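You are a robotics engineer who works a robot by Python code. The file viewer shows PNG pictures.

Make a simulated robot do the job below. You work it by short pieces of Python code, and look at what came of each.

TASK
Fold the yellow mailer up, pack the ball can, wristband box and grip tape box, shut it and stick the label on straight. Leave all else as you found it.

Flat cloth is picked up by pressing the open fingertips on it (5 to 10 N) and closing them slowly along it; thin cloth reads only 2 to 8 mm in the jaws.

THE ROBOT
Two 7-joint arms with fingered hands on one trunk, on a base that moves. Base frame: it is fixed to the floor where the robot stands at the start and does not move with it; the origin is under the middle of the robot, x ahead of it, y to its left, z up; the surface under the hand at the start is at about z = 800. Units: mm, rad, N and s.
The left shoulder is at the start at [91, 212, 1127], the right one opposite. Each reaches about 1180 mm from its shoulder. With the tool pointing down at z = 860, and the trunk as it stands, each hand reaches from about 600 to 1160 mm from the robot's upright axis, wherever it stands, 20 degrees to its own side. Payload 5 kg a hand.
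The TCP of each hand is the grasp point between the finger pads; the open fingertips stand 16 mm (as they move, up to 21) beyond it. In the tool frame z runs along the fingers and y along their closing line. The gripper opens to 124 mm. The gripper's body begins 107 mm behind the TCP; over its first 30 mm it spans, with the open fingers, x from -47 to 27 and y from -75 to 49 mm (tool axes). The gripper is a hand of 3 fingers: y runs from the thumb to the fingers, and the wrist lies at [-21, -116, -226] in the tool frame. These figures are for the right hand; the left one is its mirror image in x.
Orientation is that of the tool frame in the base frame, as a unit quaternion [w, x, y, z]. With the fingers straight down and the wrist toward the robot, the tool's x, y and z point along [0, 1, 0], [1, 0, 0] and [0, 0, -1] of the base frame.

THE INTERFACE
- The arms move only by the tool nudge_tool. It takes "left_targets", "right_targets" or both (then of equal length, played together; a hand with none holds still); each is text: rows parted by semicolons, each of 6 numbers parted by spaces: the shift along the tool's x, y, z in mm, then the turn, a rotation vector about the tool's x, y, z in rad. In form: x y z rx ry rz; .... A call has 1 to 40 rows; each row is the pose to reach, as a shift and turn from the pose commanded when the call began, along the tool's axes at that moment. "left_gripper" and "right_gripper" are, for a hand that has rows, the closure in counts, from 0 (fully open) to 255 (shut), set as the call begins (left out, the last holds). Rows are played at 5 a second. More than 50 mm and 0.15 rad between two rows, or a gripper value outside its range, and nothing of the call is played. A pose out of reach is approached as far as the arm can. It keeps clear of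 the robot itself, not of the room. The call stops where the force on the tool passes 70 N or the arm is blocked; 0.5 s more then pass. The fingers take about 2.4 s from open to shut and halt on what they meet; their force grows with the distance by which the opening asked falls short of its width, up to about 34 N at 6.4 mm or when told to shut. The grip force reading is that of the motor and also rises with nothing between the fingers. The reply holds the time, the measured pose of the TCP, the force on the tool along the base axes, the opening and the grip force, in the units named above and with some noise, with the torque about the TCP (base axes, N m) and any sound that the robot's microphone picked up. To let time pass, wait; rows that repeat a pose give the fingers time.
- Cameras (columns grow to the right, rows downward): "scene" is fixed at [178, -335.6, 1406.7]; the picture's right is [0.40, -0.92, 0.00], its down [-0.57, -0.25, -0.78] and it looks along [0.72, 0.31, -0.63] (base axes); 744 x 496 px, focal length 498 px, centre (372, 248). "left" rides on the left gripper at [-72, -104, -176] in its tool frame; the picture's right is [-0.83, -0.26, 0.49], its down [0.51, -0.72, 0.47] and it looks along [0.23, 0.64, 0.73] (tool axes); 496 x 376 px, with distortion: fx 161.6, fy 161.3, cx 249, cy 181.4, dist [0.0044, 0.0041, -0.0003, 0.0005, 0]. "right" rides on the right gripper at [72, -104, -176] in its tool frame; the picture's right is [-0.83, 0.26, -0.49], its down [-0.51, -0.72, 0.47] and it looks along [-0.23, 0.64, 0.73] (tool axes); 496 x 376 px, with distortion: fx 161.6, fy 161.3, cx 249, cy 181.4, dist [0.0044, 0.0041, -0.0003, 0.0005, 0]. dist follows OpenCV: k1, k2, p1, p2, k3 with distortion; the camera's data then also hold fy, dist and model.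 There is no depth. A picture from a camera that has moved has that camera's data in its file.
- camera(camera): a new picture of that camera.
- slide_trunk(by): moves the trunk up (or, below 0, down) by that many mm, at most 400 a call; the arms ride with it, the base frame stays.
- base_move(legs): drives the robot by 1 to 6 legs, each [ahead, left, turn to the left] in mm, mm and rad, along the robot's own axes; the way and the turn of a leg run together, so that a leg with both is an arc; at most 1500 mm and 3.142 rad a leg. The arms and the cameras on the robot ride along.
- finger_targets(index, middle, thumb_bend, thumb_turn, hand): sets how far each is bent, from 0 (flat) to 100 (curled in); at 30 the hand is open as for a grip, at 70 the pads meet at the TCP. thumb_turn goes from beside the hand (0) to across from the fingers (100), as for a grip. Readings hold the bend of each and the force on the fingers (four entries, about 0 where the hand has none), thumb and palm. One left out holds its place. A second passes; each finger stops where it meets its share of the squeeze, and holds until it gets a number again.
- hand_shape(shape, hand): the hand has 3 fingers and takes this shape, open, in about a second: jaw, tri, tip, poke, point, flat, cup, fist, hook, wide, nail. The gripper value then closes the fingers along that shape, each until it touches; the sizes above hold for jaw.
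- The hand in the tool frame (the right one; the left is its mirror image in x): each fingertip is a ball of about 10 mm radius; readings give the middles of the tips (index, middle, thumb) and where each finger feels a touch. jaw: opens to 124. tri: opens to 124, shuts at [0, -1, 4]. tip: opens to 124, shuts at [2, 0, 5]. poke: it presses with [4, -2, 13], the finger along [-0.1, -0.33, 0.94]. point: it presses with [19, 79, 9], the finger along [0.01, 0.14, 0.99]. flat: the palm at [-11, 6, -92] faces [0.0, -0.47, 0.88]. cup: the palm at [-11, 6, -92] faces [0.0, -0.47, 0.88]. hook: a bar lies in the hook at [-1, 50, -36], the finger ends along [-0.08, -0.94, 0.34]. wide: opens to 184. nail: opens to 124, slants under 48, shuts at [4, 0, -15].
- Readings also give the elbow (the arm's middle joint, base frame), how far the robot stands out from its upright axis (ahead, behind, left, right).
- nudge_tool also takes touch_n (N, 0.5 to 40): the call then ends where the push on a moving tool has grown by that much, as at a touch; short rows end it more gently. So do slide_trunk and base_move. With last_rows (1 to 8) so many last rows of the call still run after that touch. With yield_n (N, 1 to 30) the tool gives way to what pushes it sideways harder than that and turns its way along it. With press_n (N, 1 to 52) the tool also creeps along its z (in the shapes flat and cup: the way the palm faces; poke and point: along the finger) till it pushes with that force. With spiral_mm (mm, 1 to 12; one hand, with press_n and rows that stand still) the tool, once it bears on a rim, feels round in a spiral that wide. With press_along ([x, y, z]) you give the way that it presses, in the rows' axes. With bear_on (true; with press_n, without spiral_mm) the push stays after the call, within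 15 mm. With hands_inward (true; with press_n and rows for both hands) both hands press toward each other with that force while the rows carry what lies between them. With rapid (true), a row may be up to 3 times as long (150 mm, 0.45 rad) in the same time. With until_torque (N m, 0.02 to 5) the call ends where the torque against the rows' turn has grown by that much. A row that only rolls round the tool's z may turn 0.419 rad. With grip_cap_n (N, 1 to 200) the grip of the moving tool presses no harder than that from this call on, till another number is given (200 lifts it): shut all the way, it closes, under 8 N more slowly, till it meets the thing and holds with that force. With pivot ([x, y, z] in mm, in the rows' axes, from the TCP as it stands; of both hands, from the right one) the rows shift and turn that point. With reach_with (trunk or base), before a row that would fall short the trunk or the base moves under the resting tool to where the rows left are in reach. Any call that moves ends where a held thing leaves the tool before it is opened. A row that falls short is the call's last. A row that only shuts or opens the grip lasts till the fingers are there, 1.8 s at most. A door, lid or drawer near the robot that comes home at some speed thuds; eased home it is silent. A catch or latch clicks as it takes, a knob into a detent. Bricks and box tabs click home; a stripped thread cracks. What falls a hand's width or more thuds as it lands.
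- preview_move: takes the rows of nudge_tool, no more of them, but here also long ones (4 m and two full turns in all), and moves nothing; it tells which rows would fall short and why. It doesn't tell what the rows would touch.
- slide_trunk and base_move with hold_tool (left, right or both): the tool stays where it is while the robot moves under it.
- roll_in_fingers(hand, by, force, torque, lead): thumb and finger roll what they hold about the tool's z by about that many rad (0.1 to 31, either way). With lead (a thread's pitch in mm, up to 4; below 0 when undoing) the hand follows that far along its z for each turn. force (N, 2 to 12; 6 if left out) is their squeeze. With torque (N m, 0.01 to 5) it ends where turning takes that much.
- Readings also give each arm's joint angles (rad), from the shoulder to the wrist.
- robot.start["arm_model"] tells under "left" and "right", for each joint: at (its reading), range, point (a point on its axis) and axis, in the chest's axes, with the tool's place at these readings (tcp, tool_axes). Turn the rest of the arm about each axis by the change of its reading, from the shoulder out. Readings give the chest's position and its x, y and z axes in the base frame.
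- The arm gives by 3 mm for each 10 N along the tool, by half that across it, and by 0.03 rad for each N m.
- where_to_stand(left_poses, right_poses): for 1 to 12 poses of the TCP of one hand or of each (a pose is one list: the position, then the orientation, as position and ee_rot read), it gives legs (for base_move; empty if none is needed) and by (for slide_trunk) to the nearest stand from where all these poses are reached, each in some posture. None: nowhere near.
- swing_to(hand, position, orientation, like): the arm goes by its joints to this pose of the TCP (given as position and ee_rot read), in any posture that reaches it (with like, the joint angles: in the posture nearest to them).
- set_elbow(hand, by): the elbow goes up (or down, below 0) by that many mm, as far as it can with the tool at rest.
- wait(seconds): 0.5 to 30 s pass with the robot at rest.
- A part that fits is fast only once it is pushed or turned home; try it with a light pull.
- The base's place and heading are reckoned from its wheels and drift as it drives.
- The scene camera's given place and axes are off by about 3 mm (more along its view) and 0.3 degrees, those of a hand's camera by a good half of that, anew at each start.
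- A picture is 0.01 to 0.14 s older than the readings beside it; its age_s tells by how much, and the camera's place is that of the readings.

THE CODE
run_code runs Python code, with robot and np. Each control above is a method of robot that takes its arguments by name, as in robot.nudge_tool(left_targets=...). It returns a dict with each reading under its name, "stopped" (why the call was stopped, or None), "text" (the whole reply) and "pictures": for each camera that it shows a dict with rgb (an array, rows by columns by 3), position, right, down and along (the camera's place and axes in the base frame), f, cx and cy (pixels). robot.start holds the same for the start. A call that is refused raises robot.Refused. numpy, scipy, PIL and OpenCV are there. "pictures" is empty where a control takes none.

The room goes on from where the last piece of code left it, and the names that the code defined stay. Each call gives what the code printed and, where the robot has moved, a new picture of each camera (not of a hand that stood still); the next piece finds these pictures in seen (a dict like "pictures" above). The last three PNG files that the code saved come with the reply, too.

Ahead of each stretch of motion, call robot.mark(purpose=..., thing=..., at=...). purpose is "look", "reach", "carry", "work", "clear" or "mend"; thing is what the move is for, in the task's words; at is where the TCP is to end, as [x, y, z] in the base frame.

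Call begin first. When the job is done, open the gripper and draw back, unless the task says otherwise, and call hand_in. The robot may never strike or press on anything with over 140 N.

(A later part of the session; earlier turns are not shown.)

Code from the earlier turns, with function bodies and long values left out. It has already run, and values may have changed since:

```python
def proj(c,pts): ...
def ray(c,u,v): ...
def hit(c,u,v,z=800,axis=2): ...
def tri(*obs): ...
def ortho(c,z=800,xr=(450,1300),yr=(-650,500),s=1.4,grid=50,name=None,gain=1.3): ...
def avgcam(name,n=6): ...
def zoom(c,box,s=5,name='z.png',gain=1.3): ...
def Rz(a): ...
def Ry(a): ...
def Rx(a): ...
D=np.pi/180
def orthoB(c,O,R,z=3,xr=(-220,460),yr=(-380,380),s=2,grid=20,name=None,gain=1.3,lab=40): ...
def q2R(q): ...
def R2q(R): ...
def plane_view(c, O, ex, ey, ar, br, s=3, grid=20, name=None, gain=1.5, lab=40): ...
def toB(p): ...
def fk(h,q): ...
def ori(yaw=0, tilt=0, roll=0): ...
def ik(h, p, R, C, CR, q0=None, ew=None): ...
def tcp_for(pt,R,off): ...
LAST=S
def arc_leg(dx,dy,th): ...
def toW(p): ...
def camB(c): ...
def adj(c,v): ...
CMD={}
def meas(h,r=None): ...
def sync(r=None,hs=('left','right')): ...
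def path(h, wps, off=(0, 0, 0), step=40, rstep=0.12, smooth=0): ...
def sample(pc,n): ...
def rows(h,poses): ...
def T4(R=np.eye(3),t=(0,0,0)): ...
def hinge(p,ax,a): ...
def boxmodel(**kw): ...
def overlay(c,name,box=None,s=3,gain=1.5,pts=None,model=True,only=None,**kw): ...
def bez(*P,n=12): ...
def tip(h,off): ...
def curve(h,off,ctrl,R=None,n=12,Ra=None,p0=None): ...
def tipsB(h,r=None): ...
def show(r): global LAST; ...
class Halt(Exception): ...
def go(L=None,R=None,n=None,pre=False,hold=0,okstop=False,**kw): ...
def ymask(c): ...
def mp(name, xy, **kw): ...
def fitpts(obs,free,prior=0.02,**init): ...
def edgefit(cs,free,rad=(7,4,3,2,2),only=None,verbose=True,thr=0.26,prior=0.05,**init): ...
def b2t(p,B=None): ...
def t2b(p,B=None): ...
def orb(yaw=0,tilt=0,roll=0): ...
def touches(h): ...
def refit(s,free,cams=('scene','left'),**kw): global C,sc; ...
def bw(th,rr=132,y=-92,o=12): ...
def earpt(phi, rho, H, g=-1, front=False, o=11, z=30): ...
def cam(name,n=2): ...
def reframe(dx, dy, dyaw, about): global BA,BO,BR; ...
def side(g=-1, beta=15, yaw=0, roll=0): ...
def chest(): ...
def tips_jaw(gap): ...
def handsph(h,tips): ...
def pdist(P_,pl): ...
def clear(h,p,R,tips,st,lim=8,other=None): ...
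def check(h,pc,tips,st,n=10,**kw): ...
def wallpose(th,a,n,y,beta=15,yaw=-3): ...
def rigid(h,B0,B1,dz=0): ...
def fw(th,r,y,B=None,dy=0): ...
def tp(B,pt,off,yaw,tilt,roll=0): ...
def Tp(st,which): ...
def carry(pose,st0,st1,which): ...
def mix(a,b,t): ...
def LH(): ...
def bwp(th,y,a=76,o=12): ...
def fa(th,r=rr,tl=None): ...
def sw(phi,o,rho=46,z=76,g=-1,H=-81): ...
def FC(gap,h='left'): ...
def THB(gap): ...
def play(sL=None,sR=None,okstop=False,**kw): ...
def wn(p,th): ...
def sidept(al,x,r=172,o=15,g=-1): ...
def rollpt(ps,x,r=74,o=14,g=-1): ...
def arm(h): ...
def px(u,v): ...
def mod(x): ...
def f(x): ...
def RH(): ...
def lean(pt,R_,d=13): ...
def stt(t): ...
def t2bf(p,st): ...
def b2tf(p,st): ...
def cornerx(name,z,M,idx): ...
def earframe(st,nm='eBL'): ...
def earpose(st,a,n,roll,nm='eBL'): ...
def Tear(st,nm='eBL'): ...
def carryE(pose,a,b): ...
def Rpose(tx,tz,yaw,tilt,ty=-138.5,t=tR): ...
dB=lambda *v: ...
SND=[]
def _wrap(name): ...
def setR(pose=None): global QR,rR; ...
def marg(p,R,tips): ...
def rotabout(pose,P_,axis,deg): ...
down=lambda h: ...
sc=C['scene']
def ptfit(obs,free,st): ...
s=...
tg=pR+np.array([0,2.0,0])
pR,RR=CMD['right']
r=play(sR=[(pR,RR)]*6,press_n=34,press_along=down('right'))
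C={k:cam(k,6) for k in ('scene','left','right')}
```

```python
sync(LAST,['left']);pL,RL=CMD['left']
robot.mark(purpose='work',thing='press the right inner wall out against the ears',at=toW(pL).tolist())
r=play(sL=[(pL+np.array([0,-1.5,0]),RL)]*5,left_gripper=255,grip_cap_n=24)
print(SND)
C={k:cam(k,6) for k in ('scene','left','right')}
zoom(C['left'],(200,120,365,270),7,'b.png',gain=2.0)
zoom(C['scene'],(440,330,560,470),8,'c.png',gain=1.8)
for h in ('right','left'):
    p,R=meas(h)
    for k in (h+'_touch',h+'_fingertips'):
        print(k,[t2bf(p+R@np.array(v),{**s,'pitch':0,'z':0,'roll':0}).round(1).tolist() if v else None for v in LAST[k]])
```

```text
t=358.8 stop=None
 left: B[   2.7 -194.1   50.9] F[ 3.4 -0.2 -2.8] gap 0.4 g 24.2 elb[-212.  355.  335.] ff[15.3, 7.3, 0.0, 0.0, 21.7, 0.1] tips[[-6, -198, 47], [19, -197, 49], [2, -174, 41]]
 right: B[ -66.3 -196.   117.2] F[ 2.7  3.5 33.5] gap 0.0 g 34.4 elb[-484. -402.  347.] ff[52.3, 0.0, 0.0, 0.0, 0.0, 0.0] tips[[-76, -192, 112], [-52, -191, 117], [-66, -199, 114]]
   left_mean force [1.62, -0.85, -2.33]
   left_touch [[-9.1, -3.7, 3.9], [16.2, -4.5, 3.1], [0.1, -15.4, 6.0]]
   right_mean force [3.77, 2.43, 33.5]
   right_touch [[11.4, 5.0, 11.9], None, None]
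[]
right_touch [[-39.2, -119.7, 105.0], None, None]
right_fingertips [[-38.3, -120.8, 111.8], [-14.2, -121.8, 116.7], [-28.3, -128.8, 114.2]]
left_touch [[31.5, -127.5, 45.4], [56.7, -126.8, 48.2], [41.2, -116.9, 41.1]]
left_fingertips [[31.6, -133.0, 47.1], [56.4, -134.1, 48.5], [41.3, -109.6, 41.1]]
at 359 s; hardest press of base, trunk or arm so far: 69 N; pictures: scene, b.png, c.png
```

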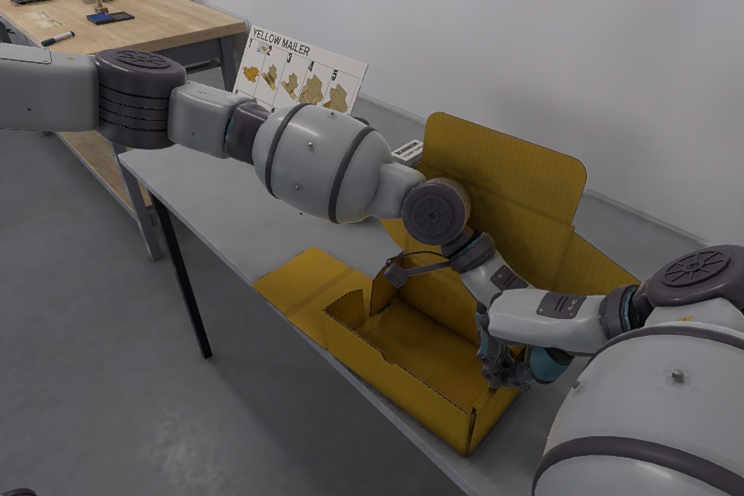

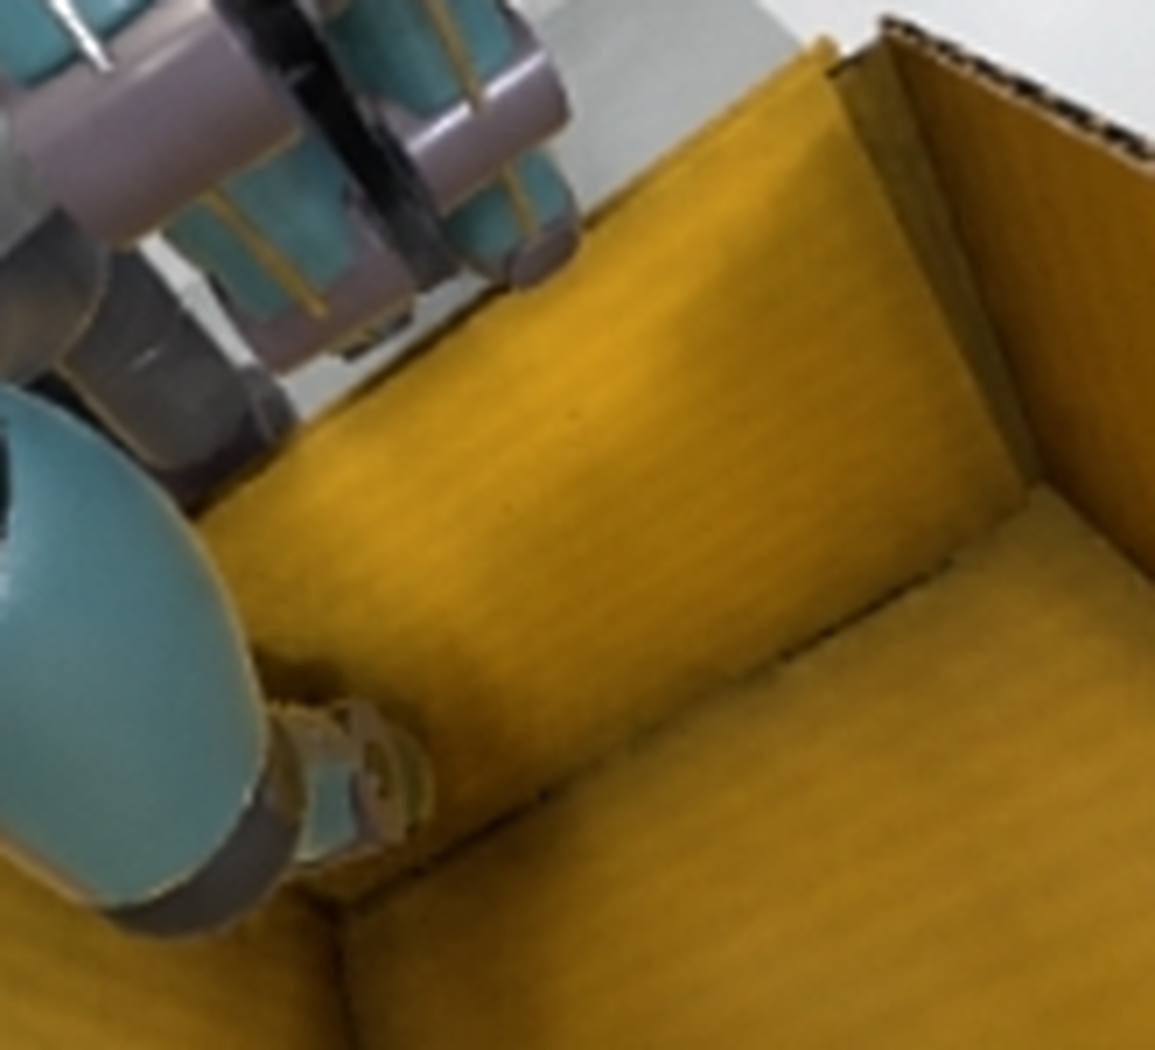

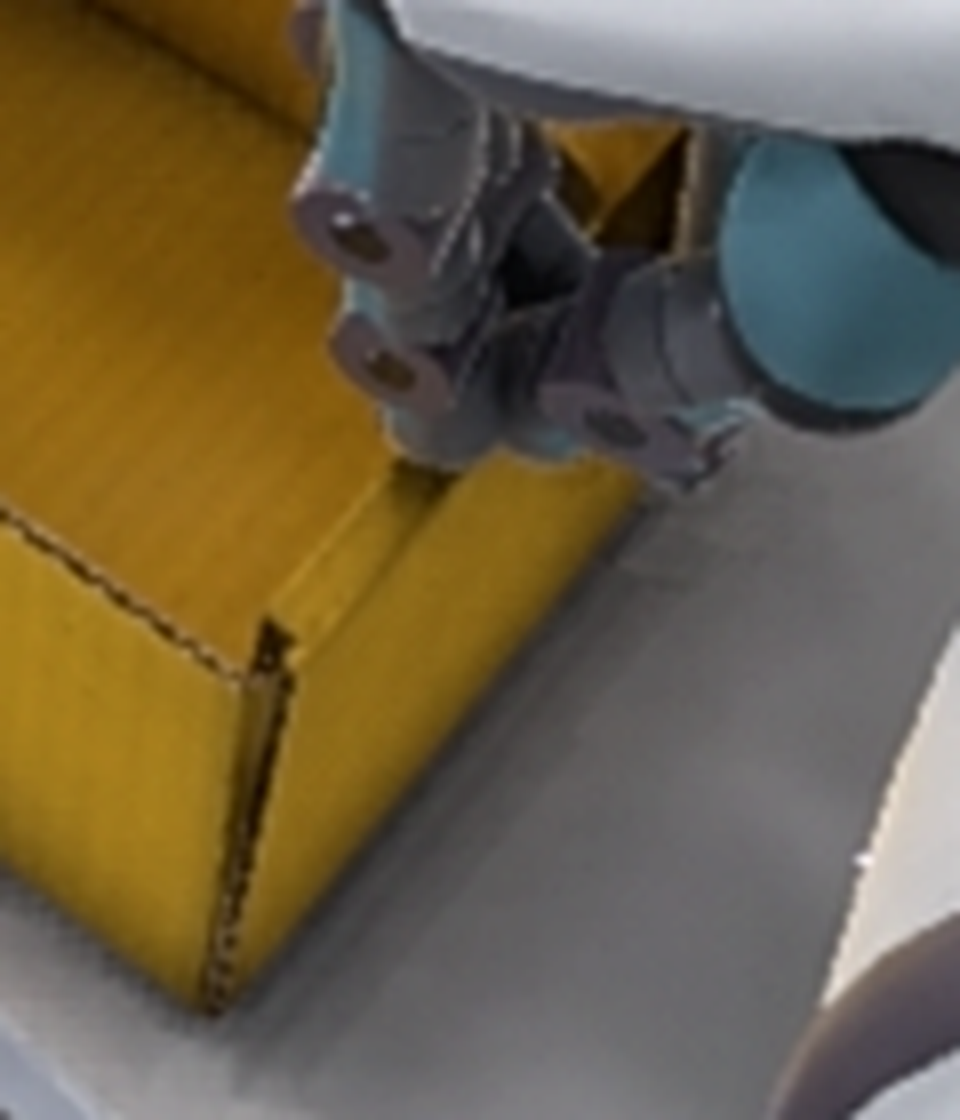

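```python
pL,RL=CMD['left']
robot.mark(purpose='clear',thing='right double wall',at=toW(pL).tolist())
r=play(sL=[(pL,RL)]*3,left_gripper=215)
C={k:cam(k,6) for k in ('scene','left','right')}
zoom(C['left'],(200,120,365,270),7,'b.png',gain=2.0)
zoom(C['scene'],(300,100,620,470),3,'c.png',gain=1.6)
for h in ('right','left'):
    p,R=meas(h)
    for k in (h+'_touch',h+'_fingertips'):
        if k in LAST: print(k,[t2bf(p+R@np.array(v),{**s,'pitch':0,'z':0,'roll':0}).round(1).tolist() if v else None for v in LAST[k]])
```

```text
t=361.6 stop=None
 left: B[   4.4 -195.3   51.1] F[-0.6 -0.5 -0.1] gap 28.8 g 0.0 elb[-212.  353.  332.] ff[0.0, 0.0, 0.1, 0.0, 0.6, 0.1] tips[[-2, -221, 52], [22, -219, 54], [3, -171, 40]]
 right: B[ -66.4 -196.4  117. ] F[ 2.   2.6 30.9] gap 0.0 g 34.3 elb[-484. -402.  347.] ff[50.4, 0.1, 0.1, 0.0, 0.0, 0.1] tips[[-76, -192, 112], [-52, -191, 116], [-66, -199, 114]]
   left_mean force [0.42, -0.28, -0.32]
   left_touch [None, None, [0.2, -16.8, 5.5]]
   right_mean force [3.86, 1.78, 32.79]
   right_touch [[10.7, 4.9, 10.6], None, None]
right_touch [[-38.9, -120.4, 106.2], None, None]
right_fingertips [[-38.5, -121.2, 111.6], [-14.4, -122.1, 116.5], [-28.5, -129.2, 114.0]]
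left_touch [None, None, [42.9, -116.8, 41.4]]
left_fingertips [[32.8, -156.5, 52.3], [57.2, -157.0, 54.2], [42.2, -107.1, 40.3]]
at 362 s; hardest press of base, trunk or arm so far: 69 N; pictures: scene, left, b.png, c.png
```

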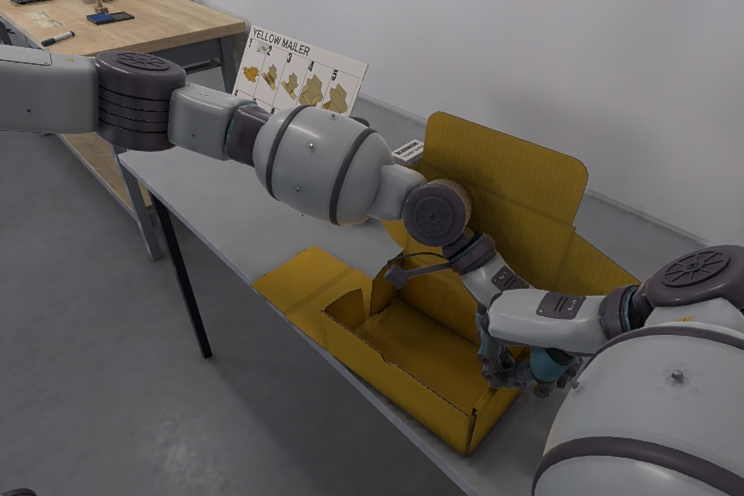

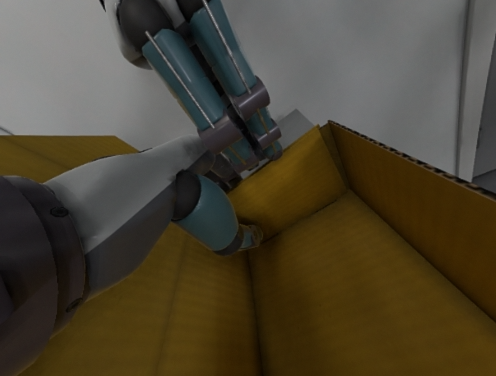

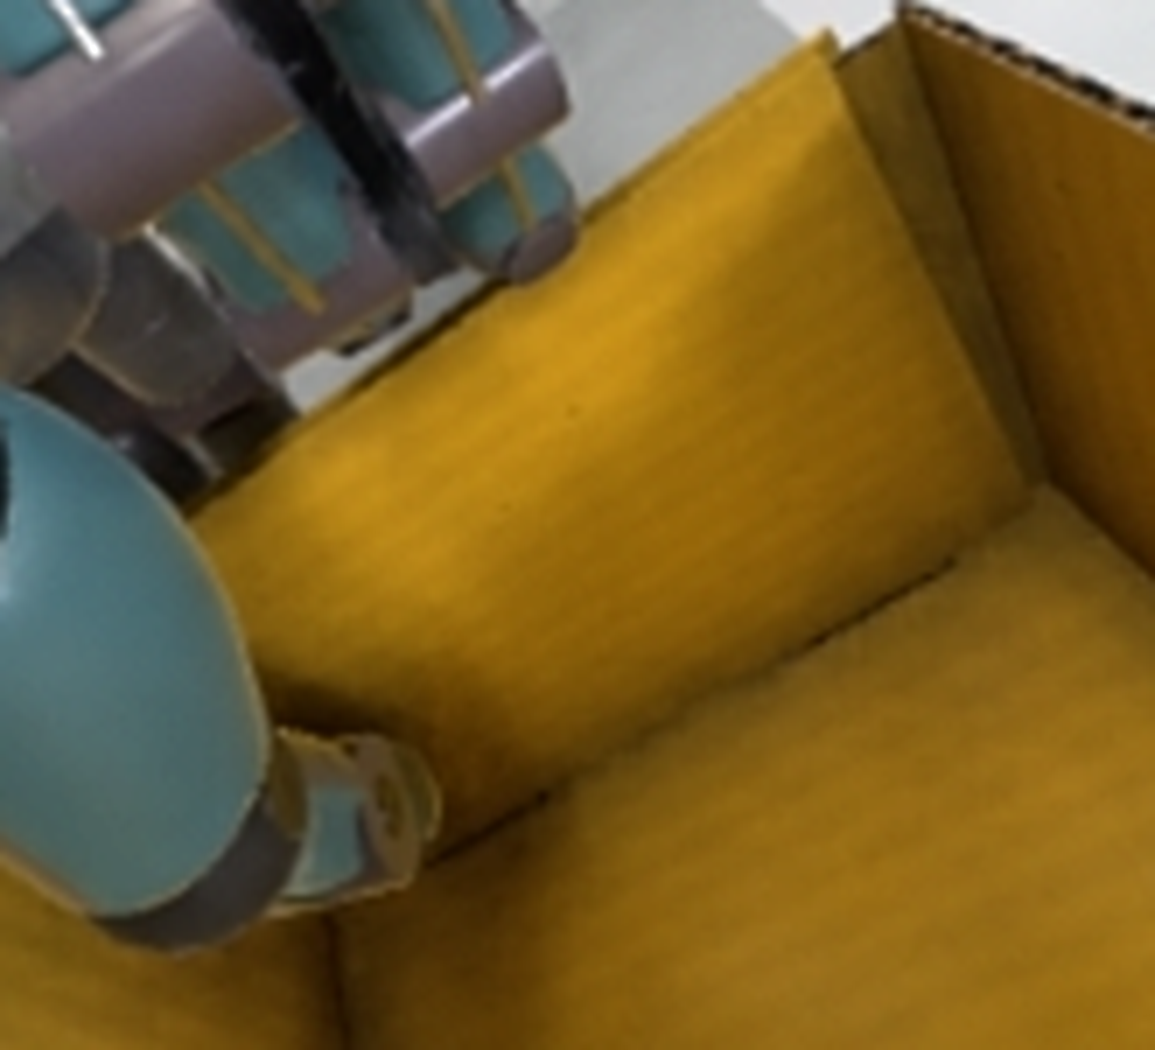

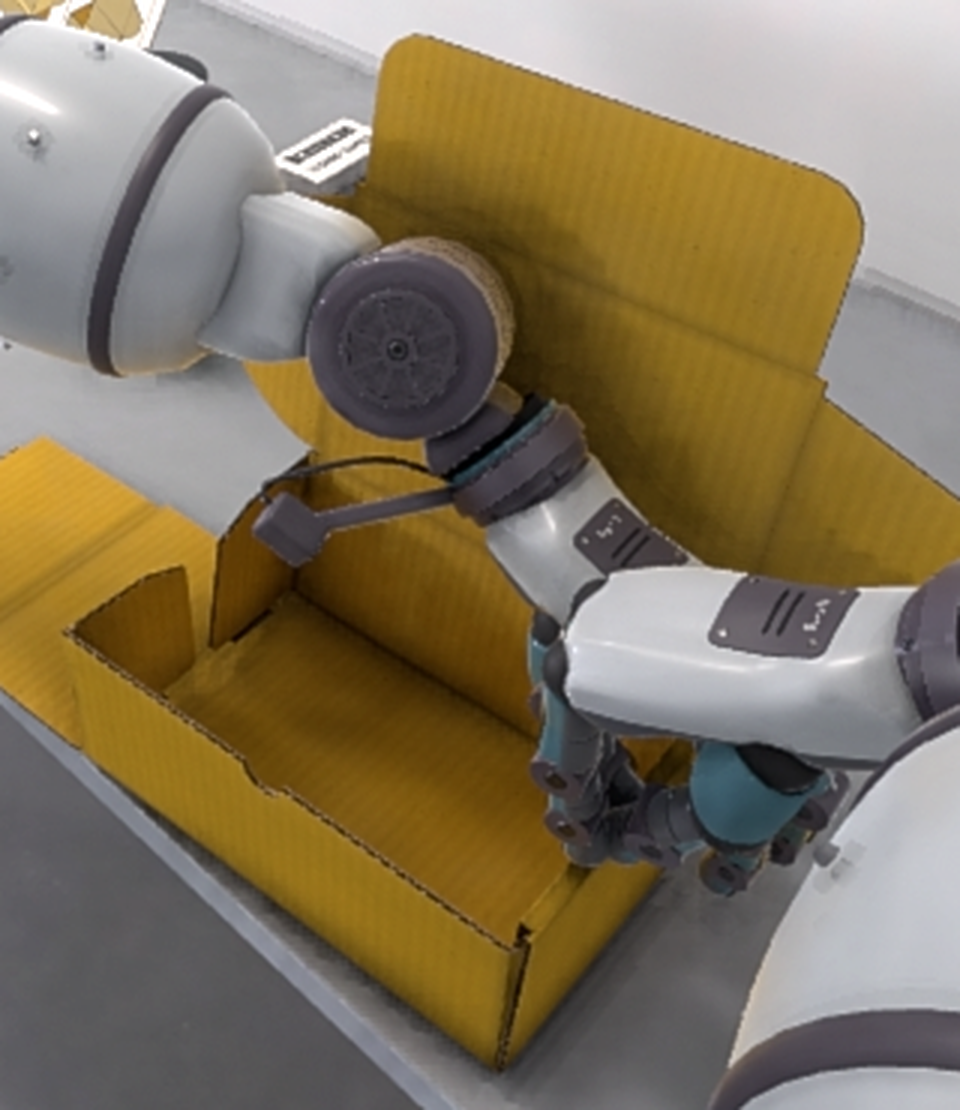

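```python
s=refit({**s,'front':84},['x','y','z','yaw','pitch','roll','front','back','lid','tuck','eBL','sL','iL','dL','dR'],cams=('scene','left','right'))
C={k:cam(k,10) for k in ('scene','left','right')}
st={**s}
def strip_pts(al,x,t=3):
    a=al*D;o=np.array([x,-127,103.]);d=np.array([0,np.sin(a),np.cos(a)]);n=np.array([0,-np.cos(a),np.sin(a)])
    return [b2tf(o+n*t/2,st),b2tf(o+7*d+n*t/2,st),b2tf(o+7*d+np.array([0,t/2,0]),st),b2tf(o+np.array([0,-t/2,0]),st)]
for k in C:
    print(k,t2bf(C[k]['position'],st).round())
    for al in (60,70,80,90):
        P_=strip_pts(al,-60);uv=[proj(C[k],p) for p in P_];e=proj(C[k],strip_pts(al,-70)[0])-uv[0];e/=np.linalg.norm(e);nn=np.array([-e[1],e[0]])
        print(' ',al,[round(float((u-uv[0])@nn),2) for u in uv],uv[0].round(1))
zoom(C['left'],(275,115,335,160),18,'a.png',gain=2.0)
zoom(C['scene'],(460,380,510,425),20,'b.png',gain=1.8)
zoom(C['right'],(195,180,250,225),20,'c.png',gain=2.0)
```

```text
{'x': -48.5, 'y': -67.8, 'z': 0.9, 'yaw': 4.6, 'pitch': -2.7, 'roll': 0.1, 'front': 87.7, 'back': 88.4, 'lid': -9.8, 'tuck': 2.8, 'eBL': 112.4, 'sL': -0.5, 'iL': 8.4, 'dL': -8.3, 'dR': -12.8} n [128, 22, 173] med 0.5
scene [-373. -266.  626.]
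  60 [0.0, 6.16, 7.81, -0.97] [484.4 403.9]
  70 [0.0, 6.35, 7.76, -1.2] [484.3 403.7]
  80 [0.0, 6.34, 7.51, -1.44] [484.1 403.5]
  90 [0.0, 6.13, 7.07, -1.68] [483.9 403.4]
left [-35.  17. 186.]
  60 [0.0, -0.06, 2.42, 0.79] [301.8 134.1]
  70 [0.0, 1.28, 3.74, 0.77] [301.8 134.1]
  80 [0.0, 2.58, 4.97, 0.7] [301.9 134.1]
  90 [0.0, 3.79, 6.06, 0.59] [302.  134.2]
right [ -96. -263.  270.]
  60 [0.0, 5.33, 5.98, -1.09] [221.2 203.8]
  70 [0.0, 5.07, 5.52, -1.29] [221.3 203.6]
  80 [0.0, 4.66, 4.93, -1.48] [221.4 203.4]
  90 [0.0, 4.11, 4.23, -1.65] [221.5 203.3]
at 362 s; hardest press of base, trunk or arm so far: 69 N; pictures: a.png, b.png, c.png
```

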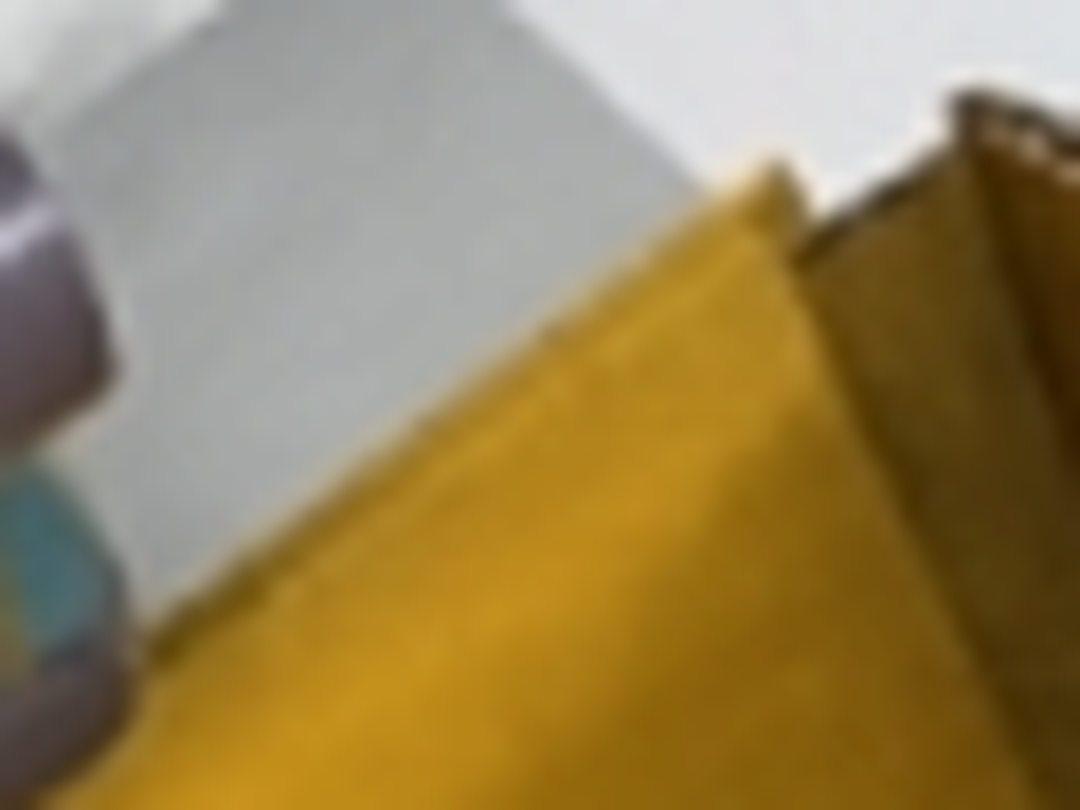

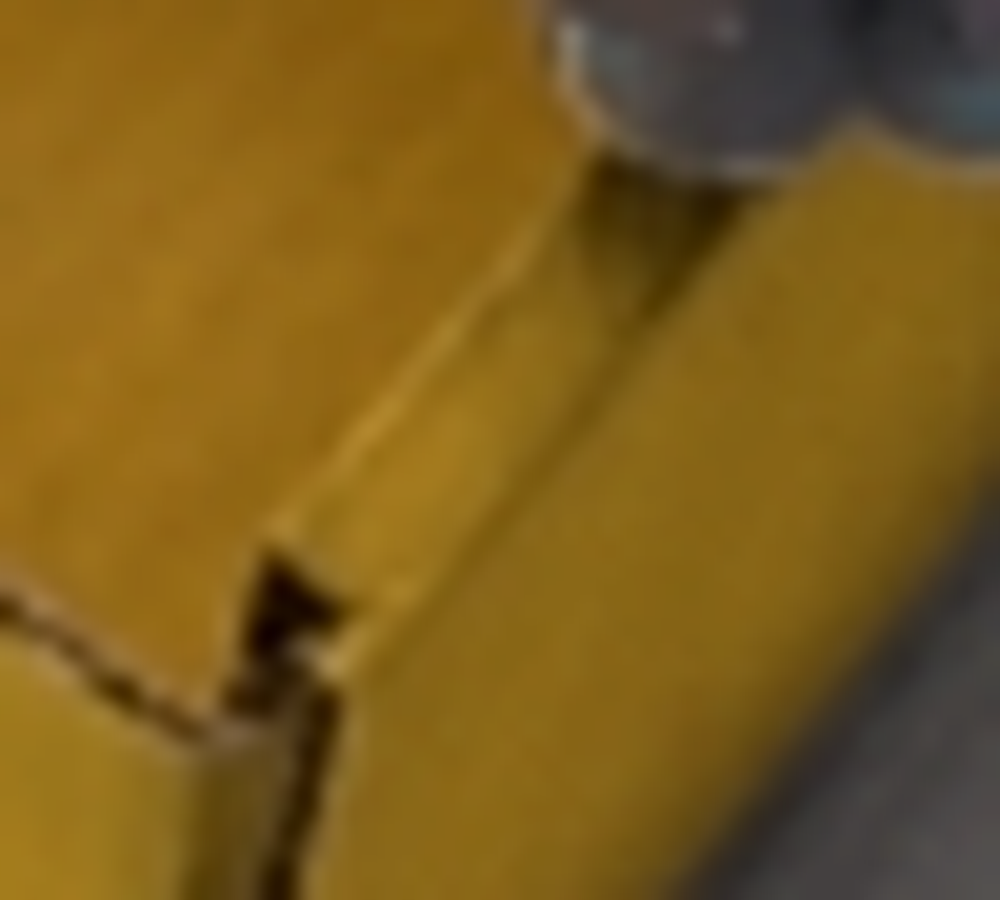

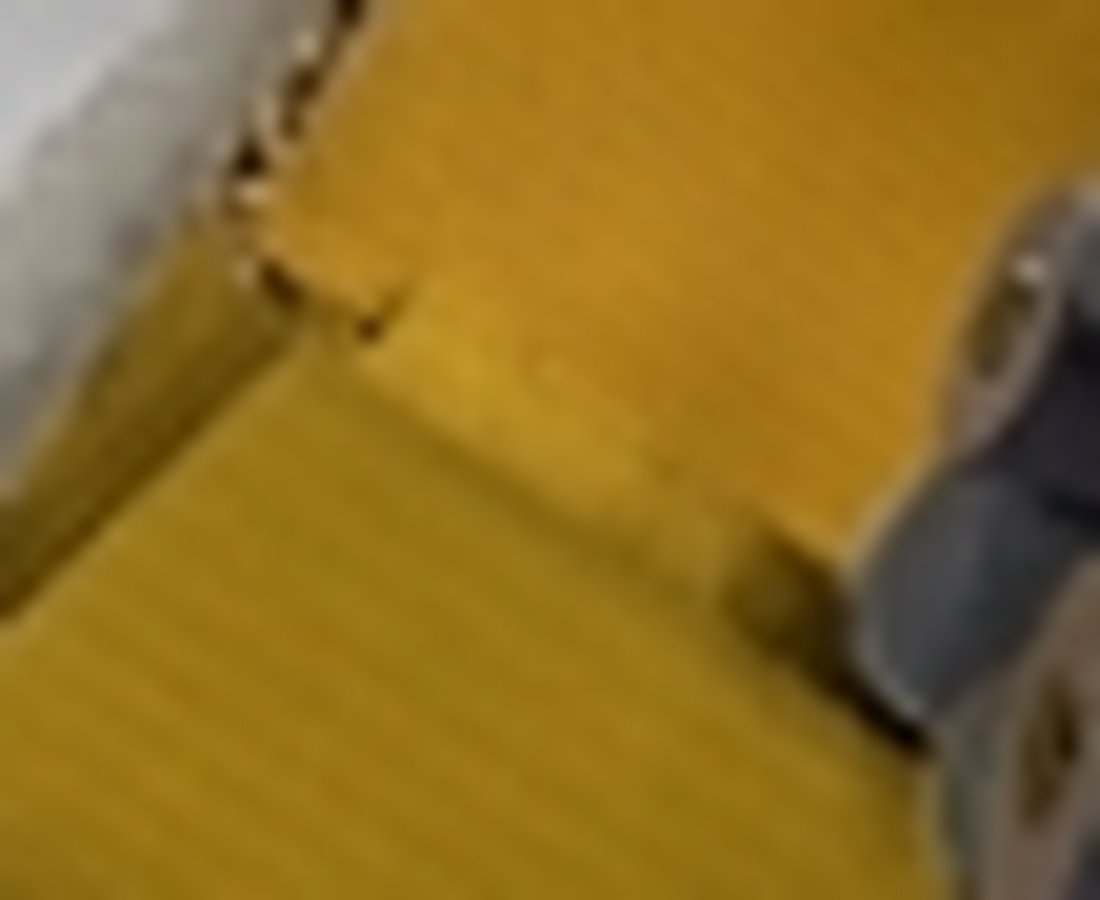

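```python
s.update(front=84,back=84,pitch=-1.4,lid=-2,tuck=-1,eBL=94,dL=-2,dR=-4,iL=4)
sync(LAST);pL,RL=CMD['left'];pR,RR=CMD['right']
robot.mark(purpose='clear',thing='right double wall',at=toW(pR+np.array([0,0,14.])).tolist())
r=play(sL=[(pL+np.array([-0.4,4.5,0]),RL)]*3,sR=[(pR+np.array([0,0,z]),RR) for z in (10,20,30)])
sync(r)
C={k:cam(k,6) for k in ('scene','left','right')}
zoom(C['left'],(200,110,365,270),7,'b.png',gain=2.0)
zoom(C['scene'],(440,330,560,470),8,'c.png',gain=1.8)
```

```text
t=363.4 stop=None
 left: B[   2.2 -190.    49.3] F[ 0.7 -0.5 -0.3] gap 28.7 g 0.1 elb[-210.  361.  332.] ff[0.3, 0.7, 0.1, 0.0, 0.6, 0.0] tips[[-4, -216, 50], [19, -214, 53], [2, -166, 38]]
 right: B[ -67.8 -198.4  129.2] F[-0.4  0.4  0.1] gap 0.0 g 33.8 elb[-489. -405.  354.] ff[0.1, 0.0, 0.1, 0.0, 0.1, 0.0] tips[[-78, -194, 124], [-54, -193, 129], [-67, -201, 126]]
   left_touch [None, [14.8, 16.0, 2.2], [-0.7, -17.1, 8.9]]
  off by right [ -1.4  -2.  -17.8]
at 363 s; hardest press of base, trunk or arm so far: 69 N; pictures: scene, right, left, b.png, c.png
```

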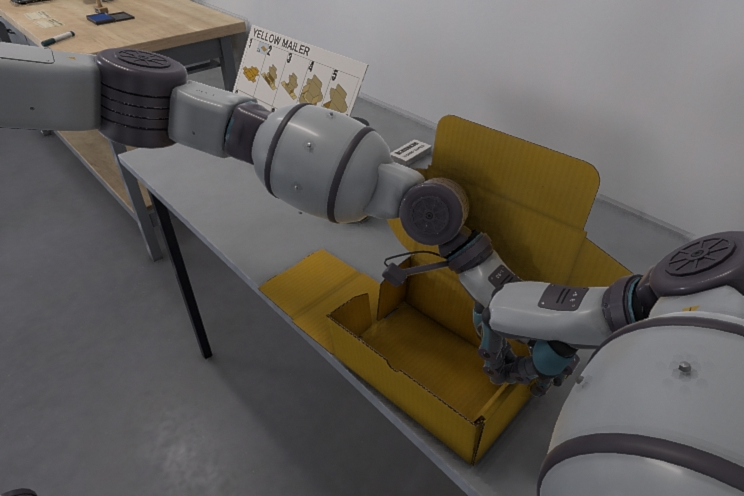

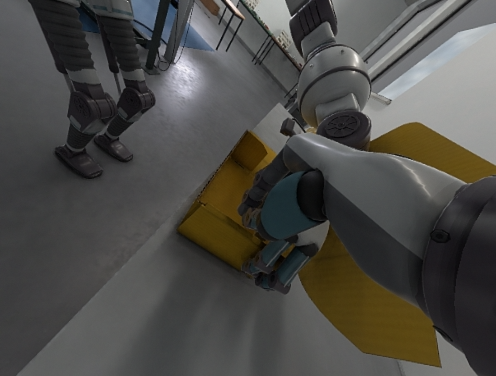

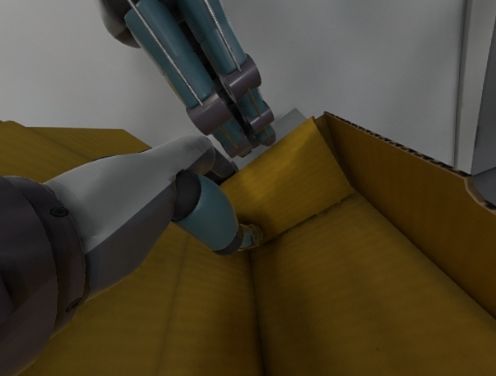

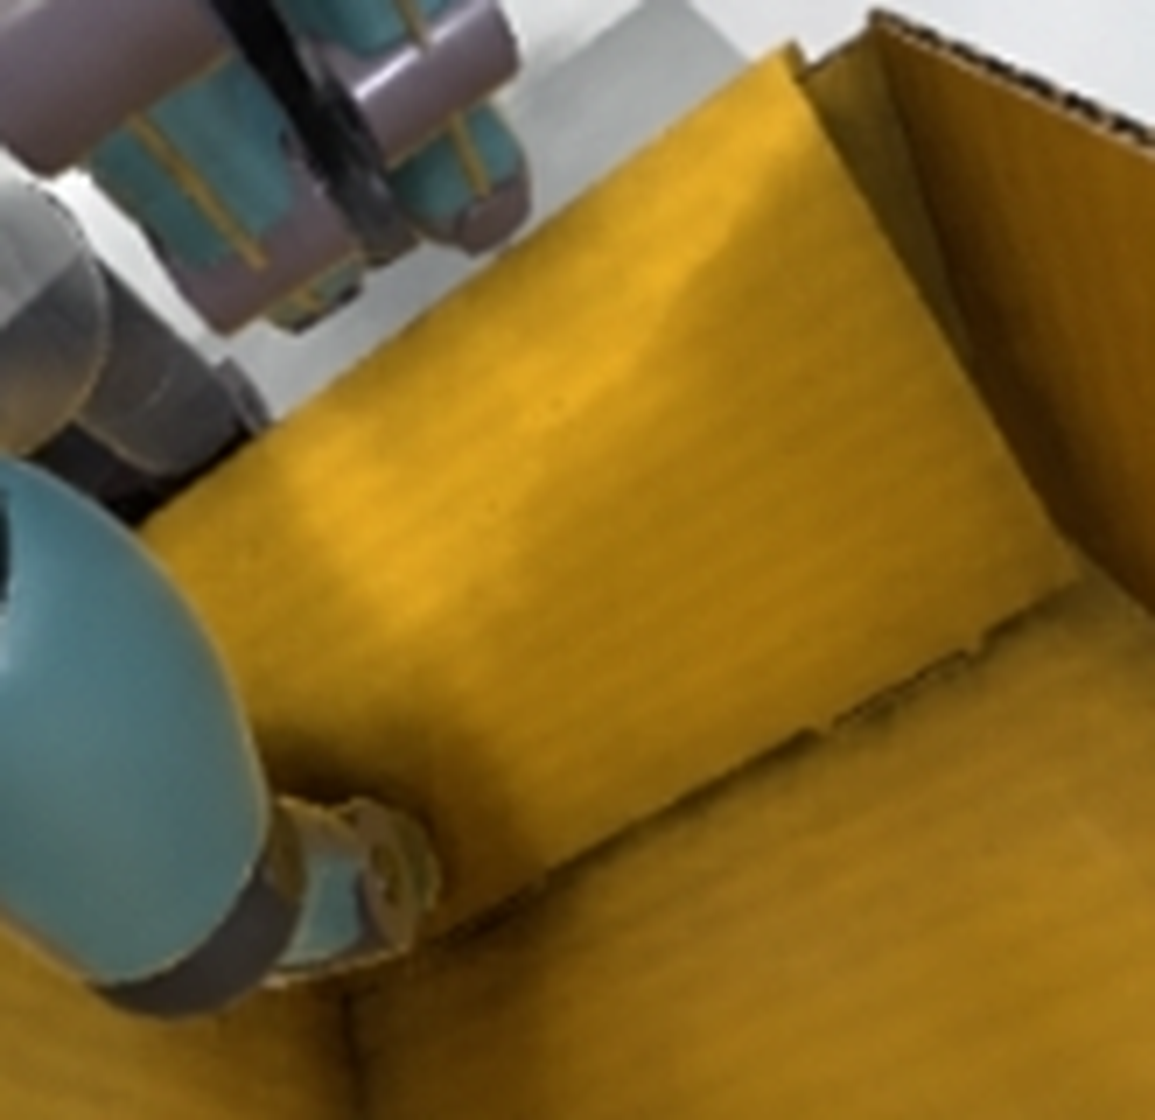

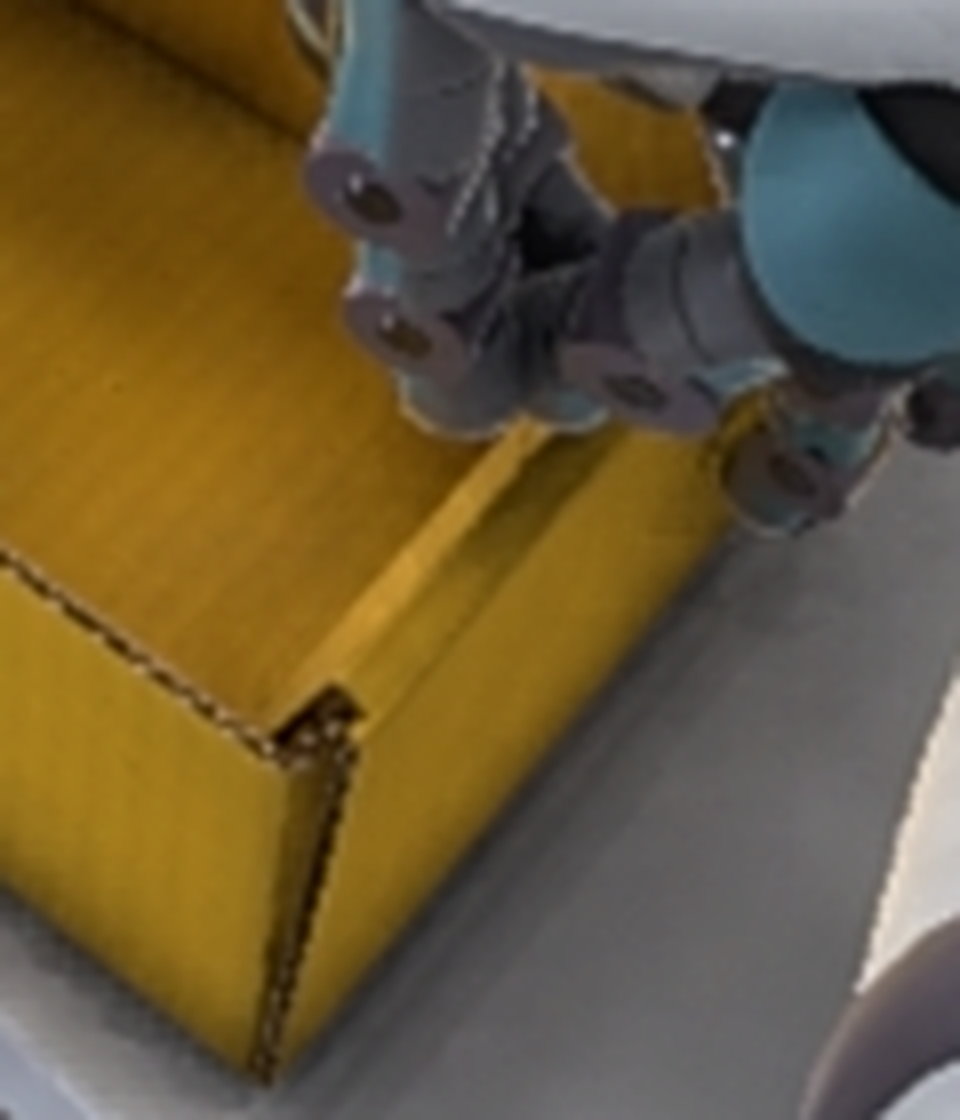

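```python
C={k:cam(k,14) for k in ('scene','left')}
zoom(C['left'],(295,180,365,230),18,'a.png',gain=2.3)
zoom(C['left'],(240,205,310,255),18,'b.png',gain=3.0)
zoom(C['scene'],(250,240,430,350),7,'c.png',gain=1.8)
```

```text
at 363 s; hardest press of base, trunk or arm so far: 69 N; pictures: a.png, b.png, c.png
```

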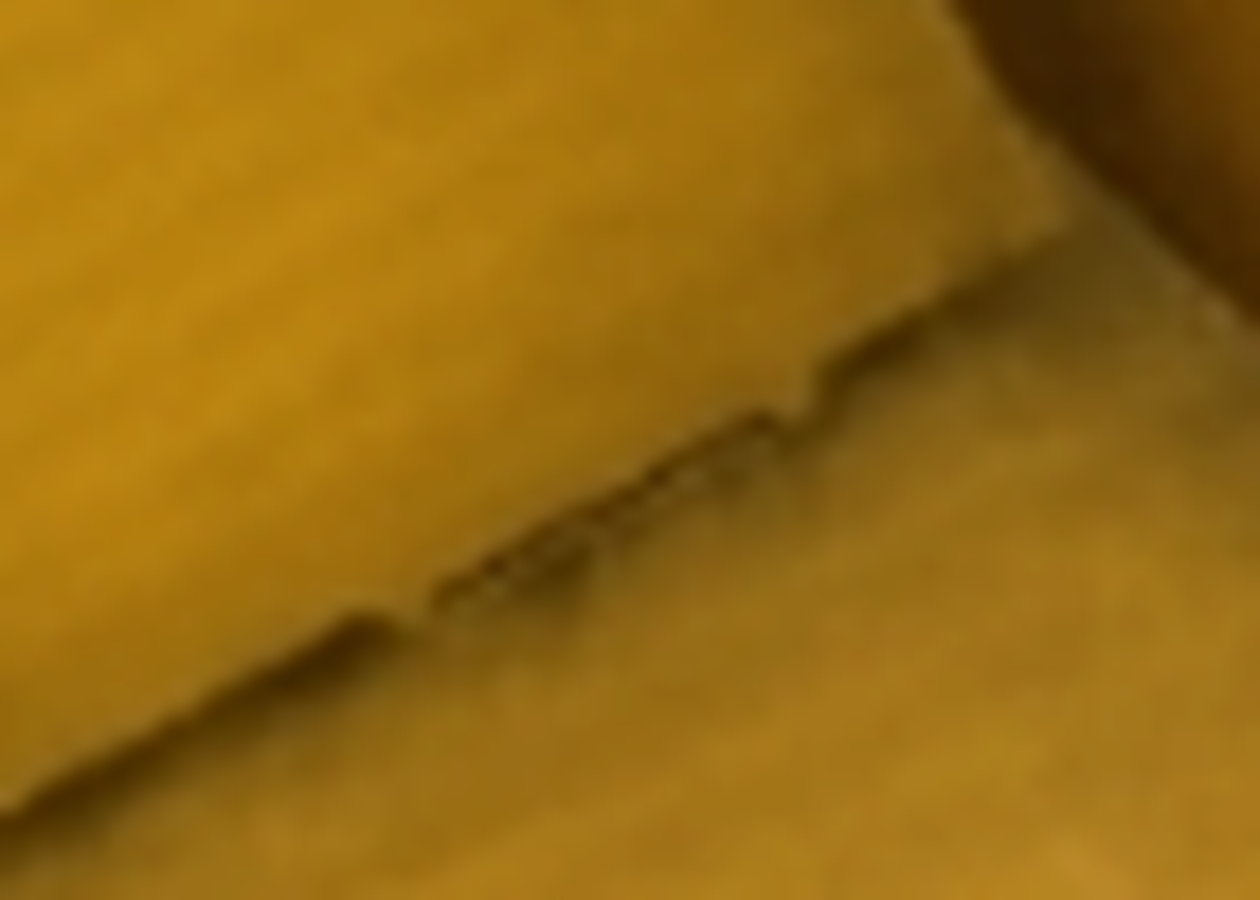

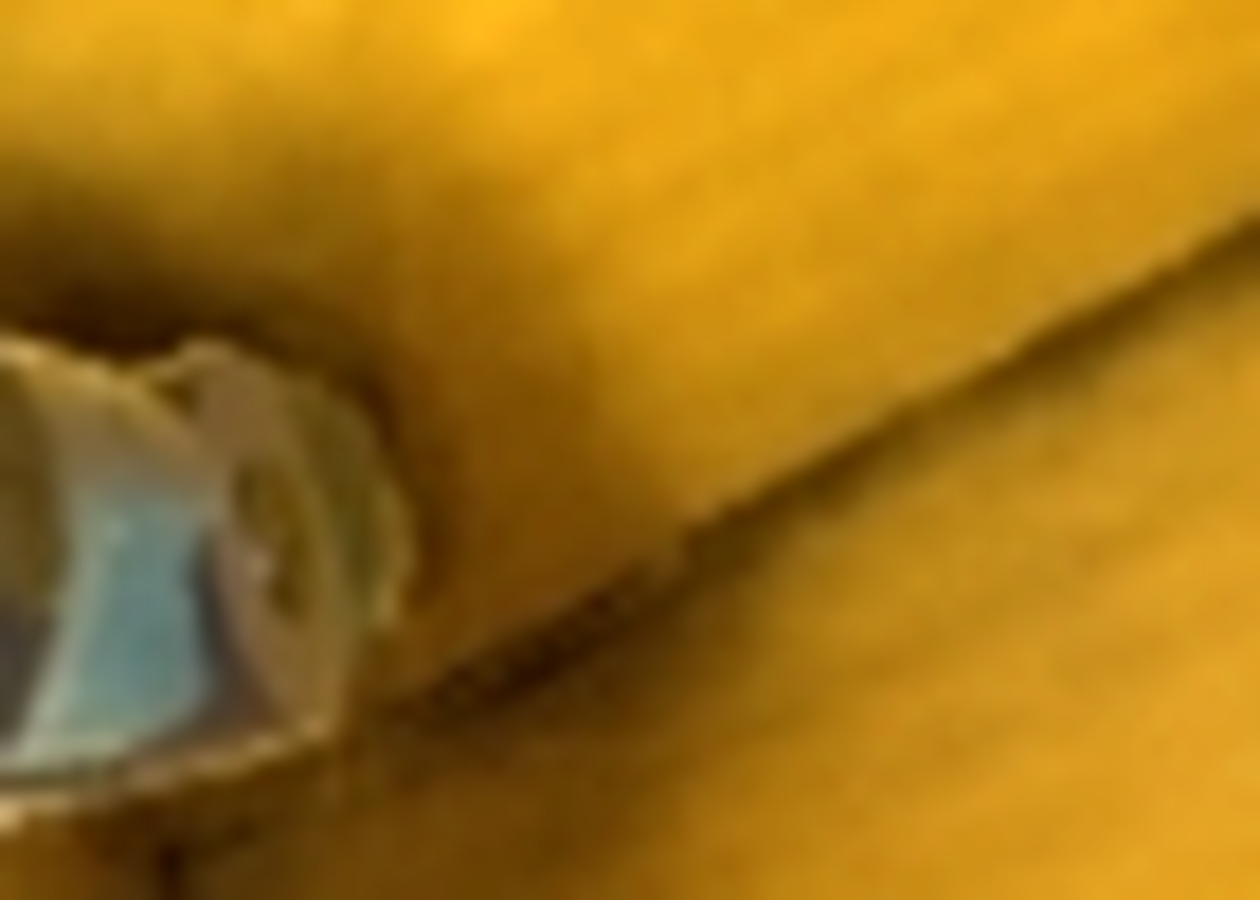

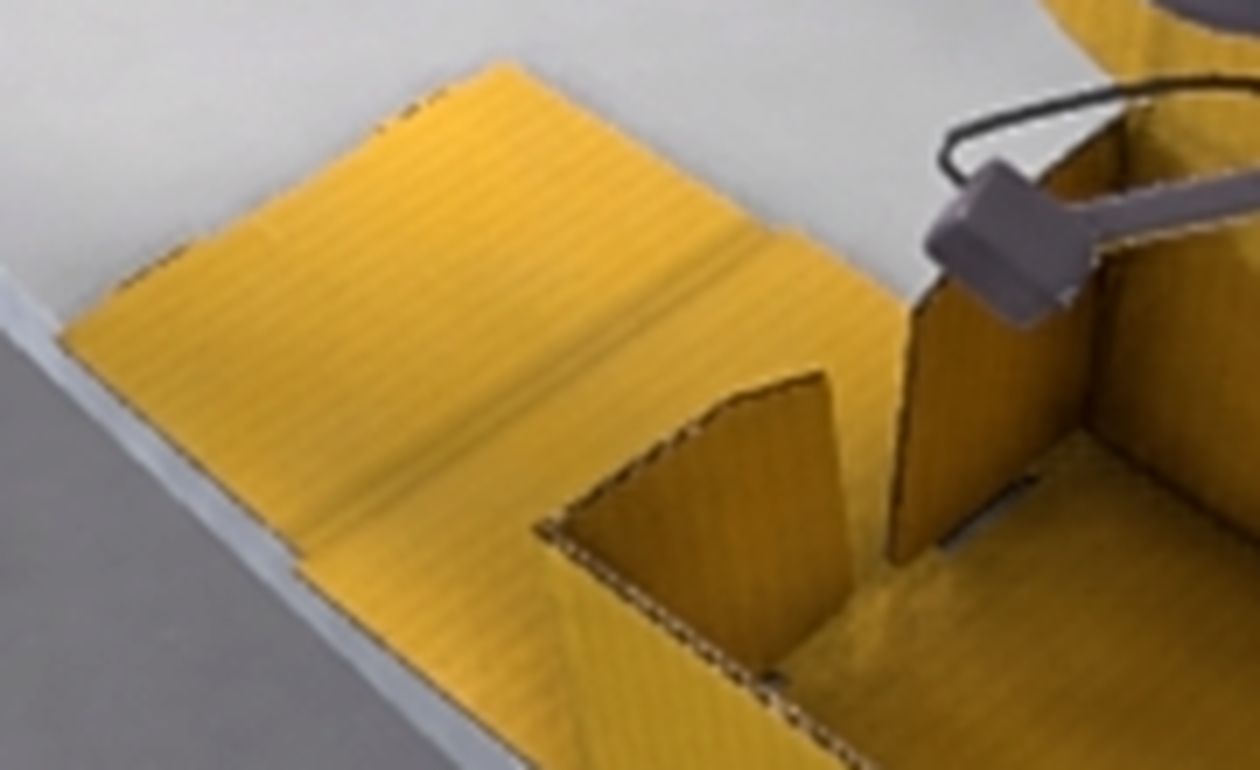

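```python
print(tips_jaw(30),tips_jaw(20))
obs=[]
s=refit({**s,'y':-77,'x':-42,'yaw':2,'front':83,'back':83},['x','y','yaw','front','back','lid','tuck','eBL','sL','iL','dL','dR'],cams=('scene','left','right'))
overlay(sc,'a.png',(220,90,660,480),3,**s)
```

```text
[[  8.5        25.          8.4448346]
 [-16.         25.          8.4448346]
 [  0.        -25.          6.4448346]] [[  8.5         20.           7.42650981]
 [-16.          20.           7.42650981]
 [  0.         -20.           5.42650981]]
{'x': -50.7, 'y': -81.7, 'yaw': 3.8, 'front': 86.1, 'back': 83.2, 'lid': -0.8, 'tuck': -2.0, 'eBL': 96.9, 'sL': 1.3, 'iL': 1.4, 'dL': -0.6, 'dR': -10.9} n [142, 23, 156] med 0.49
at 363 s; hardest press of base, trunk or arm so far: 69 N; pictures: a.png
```

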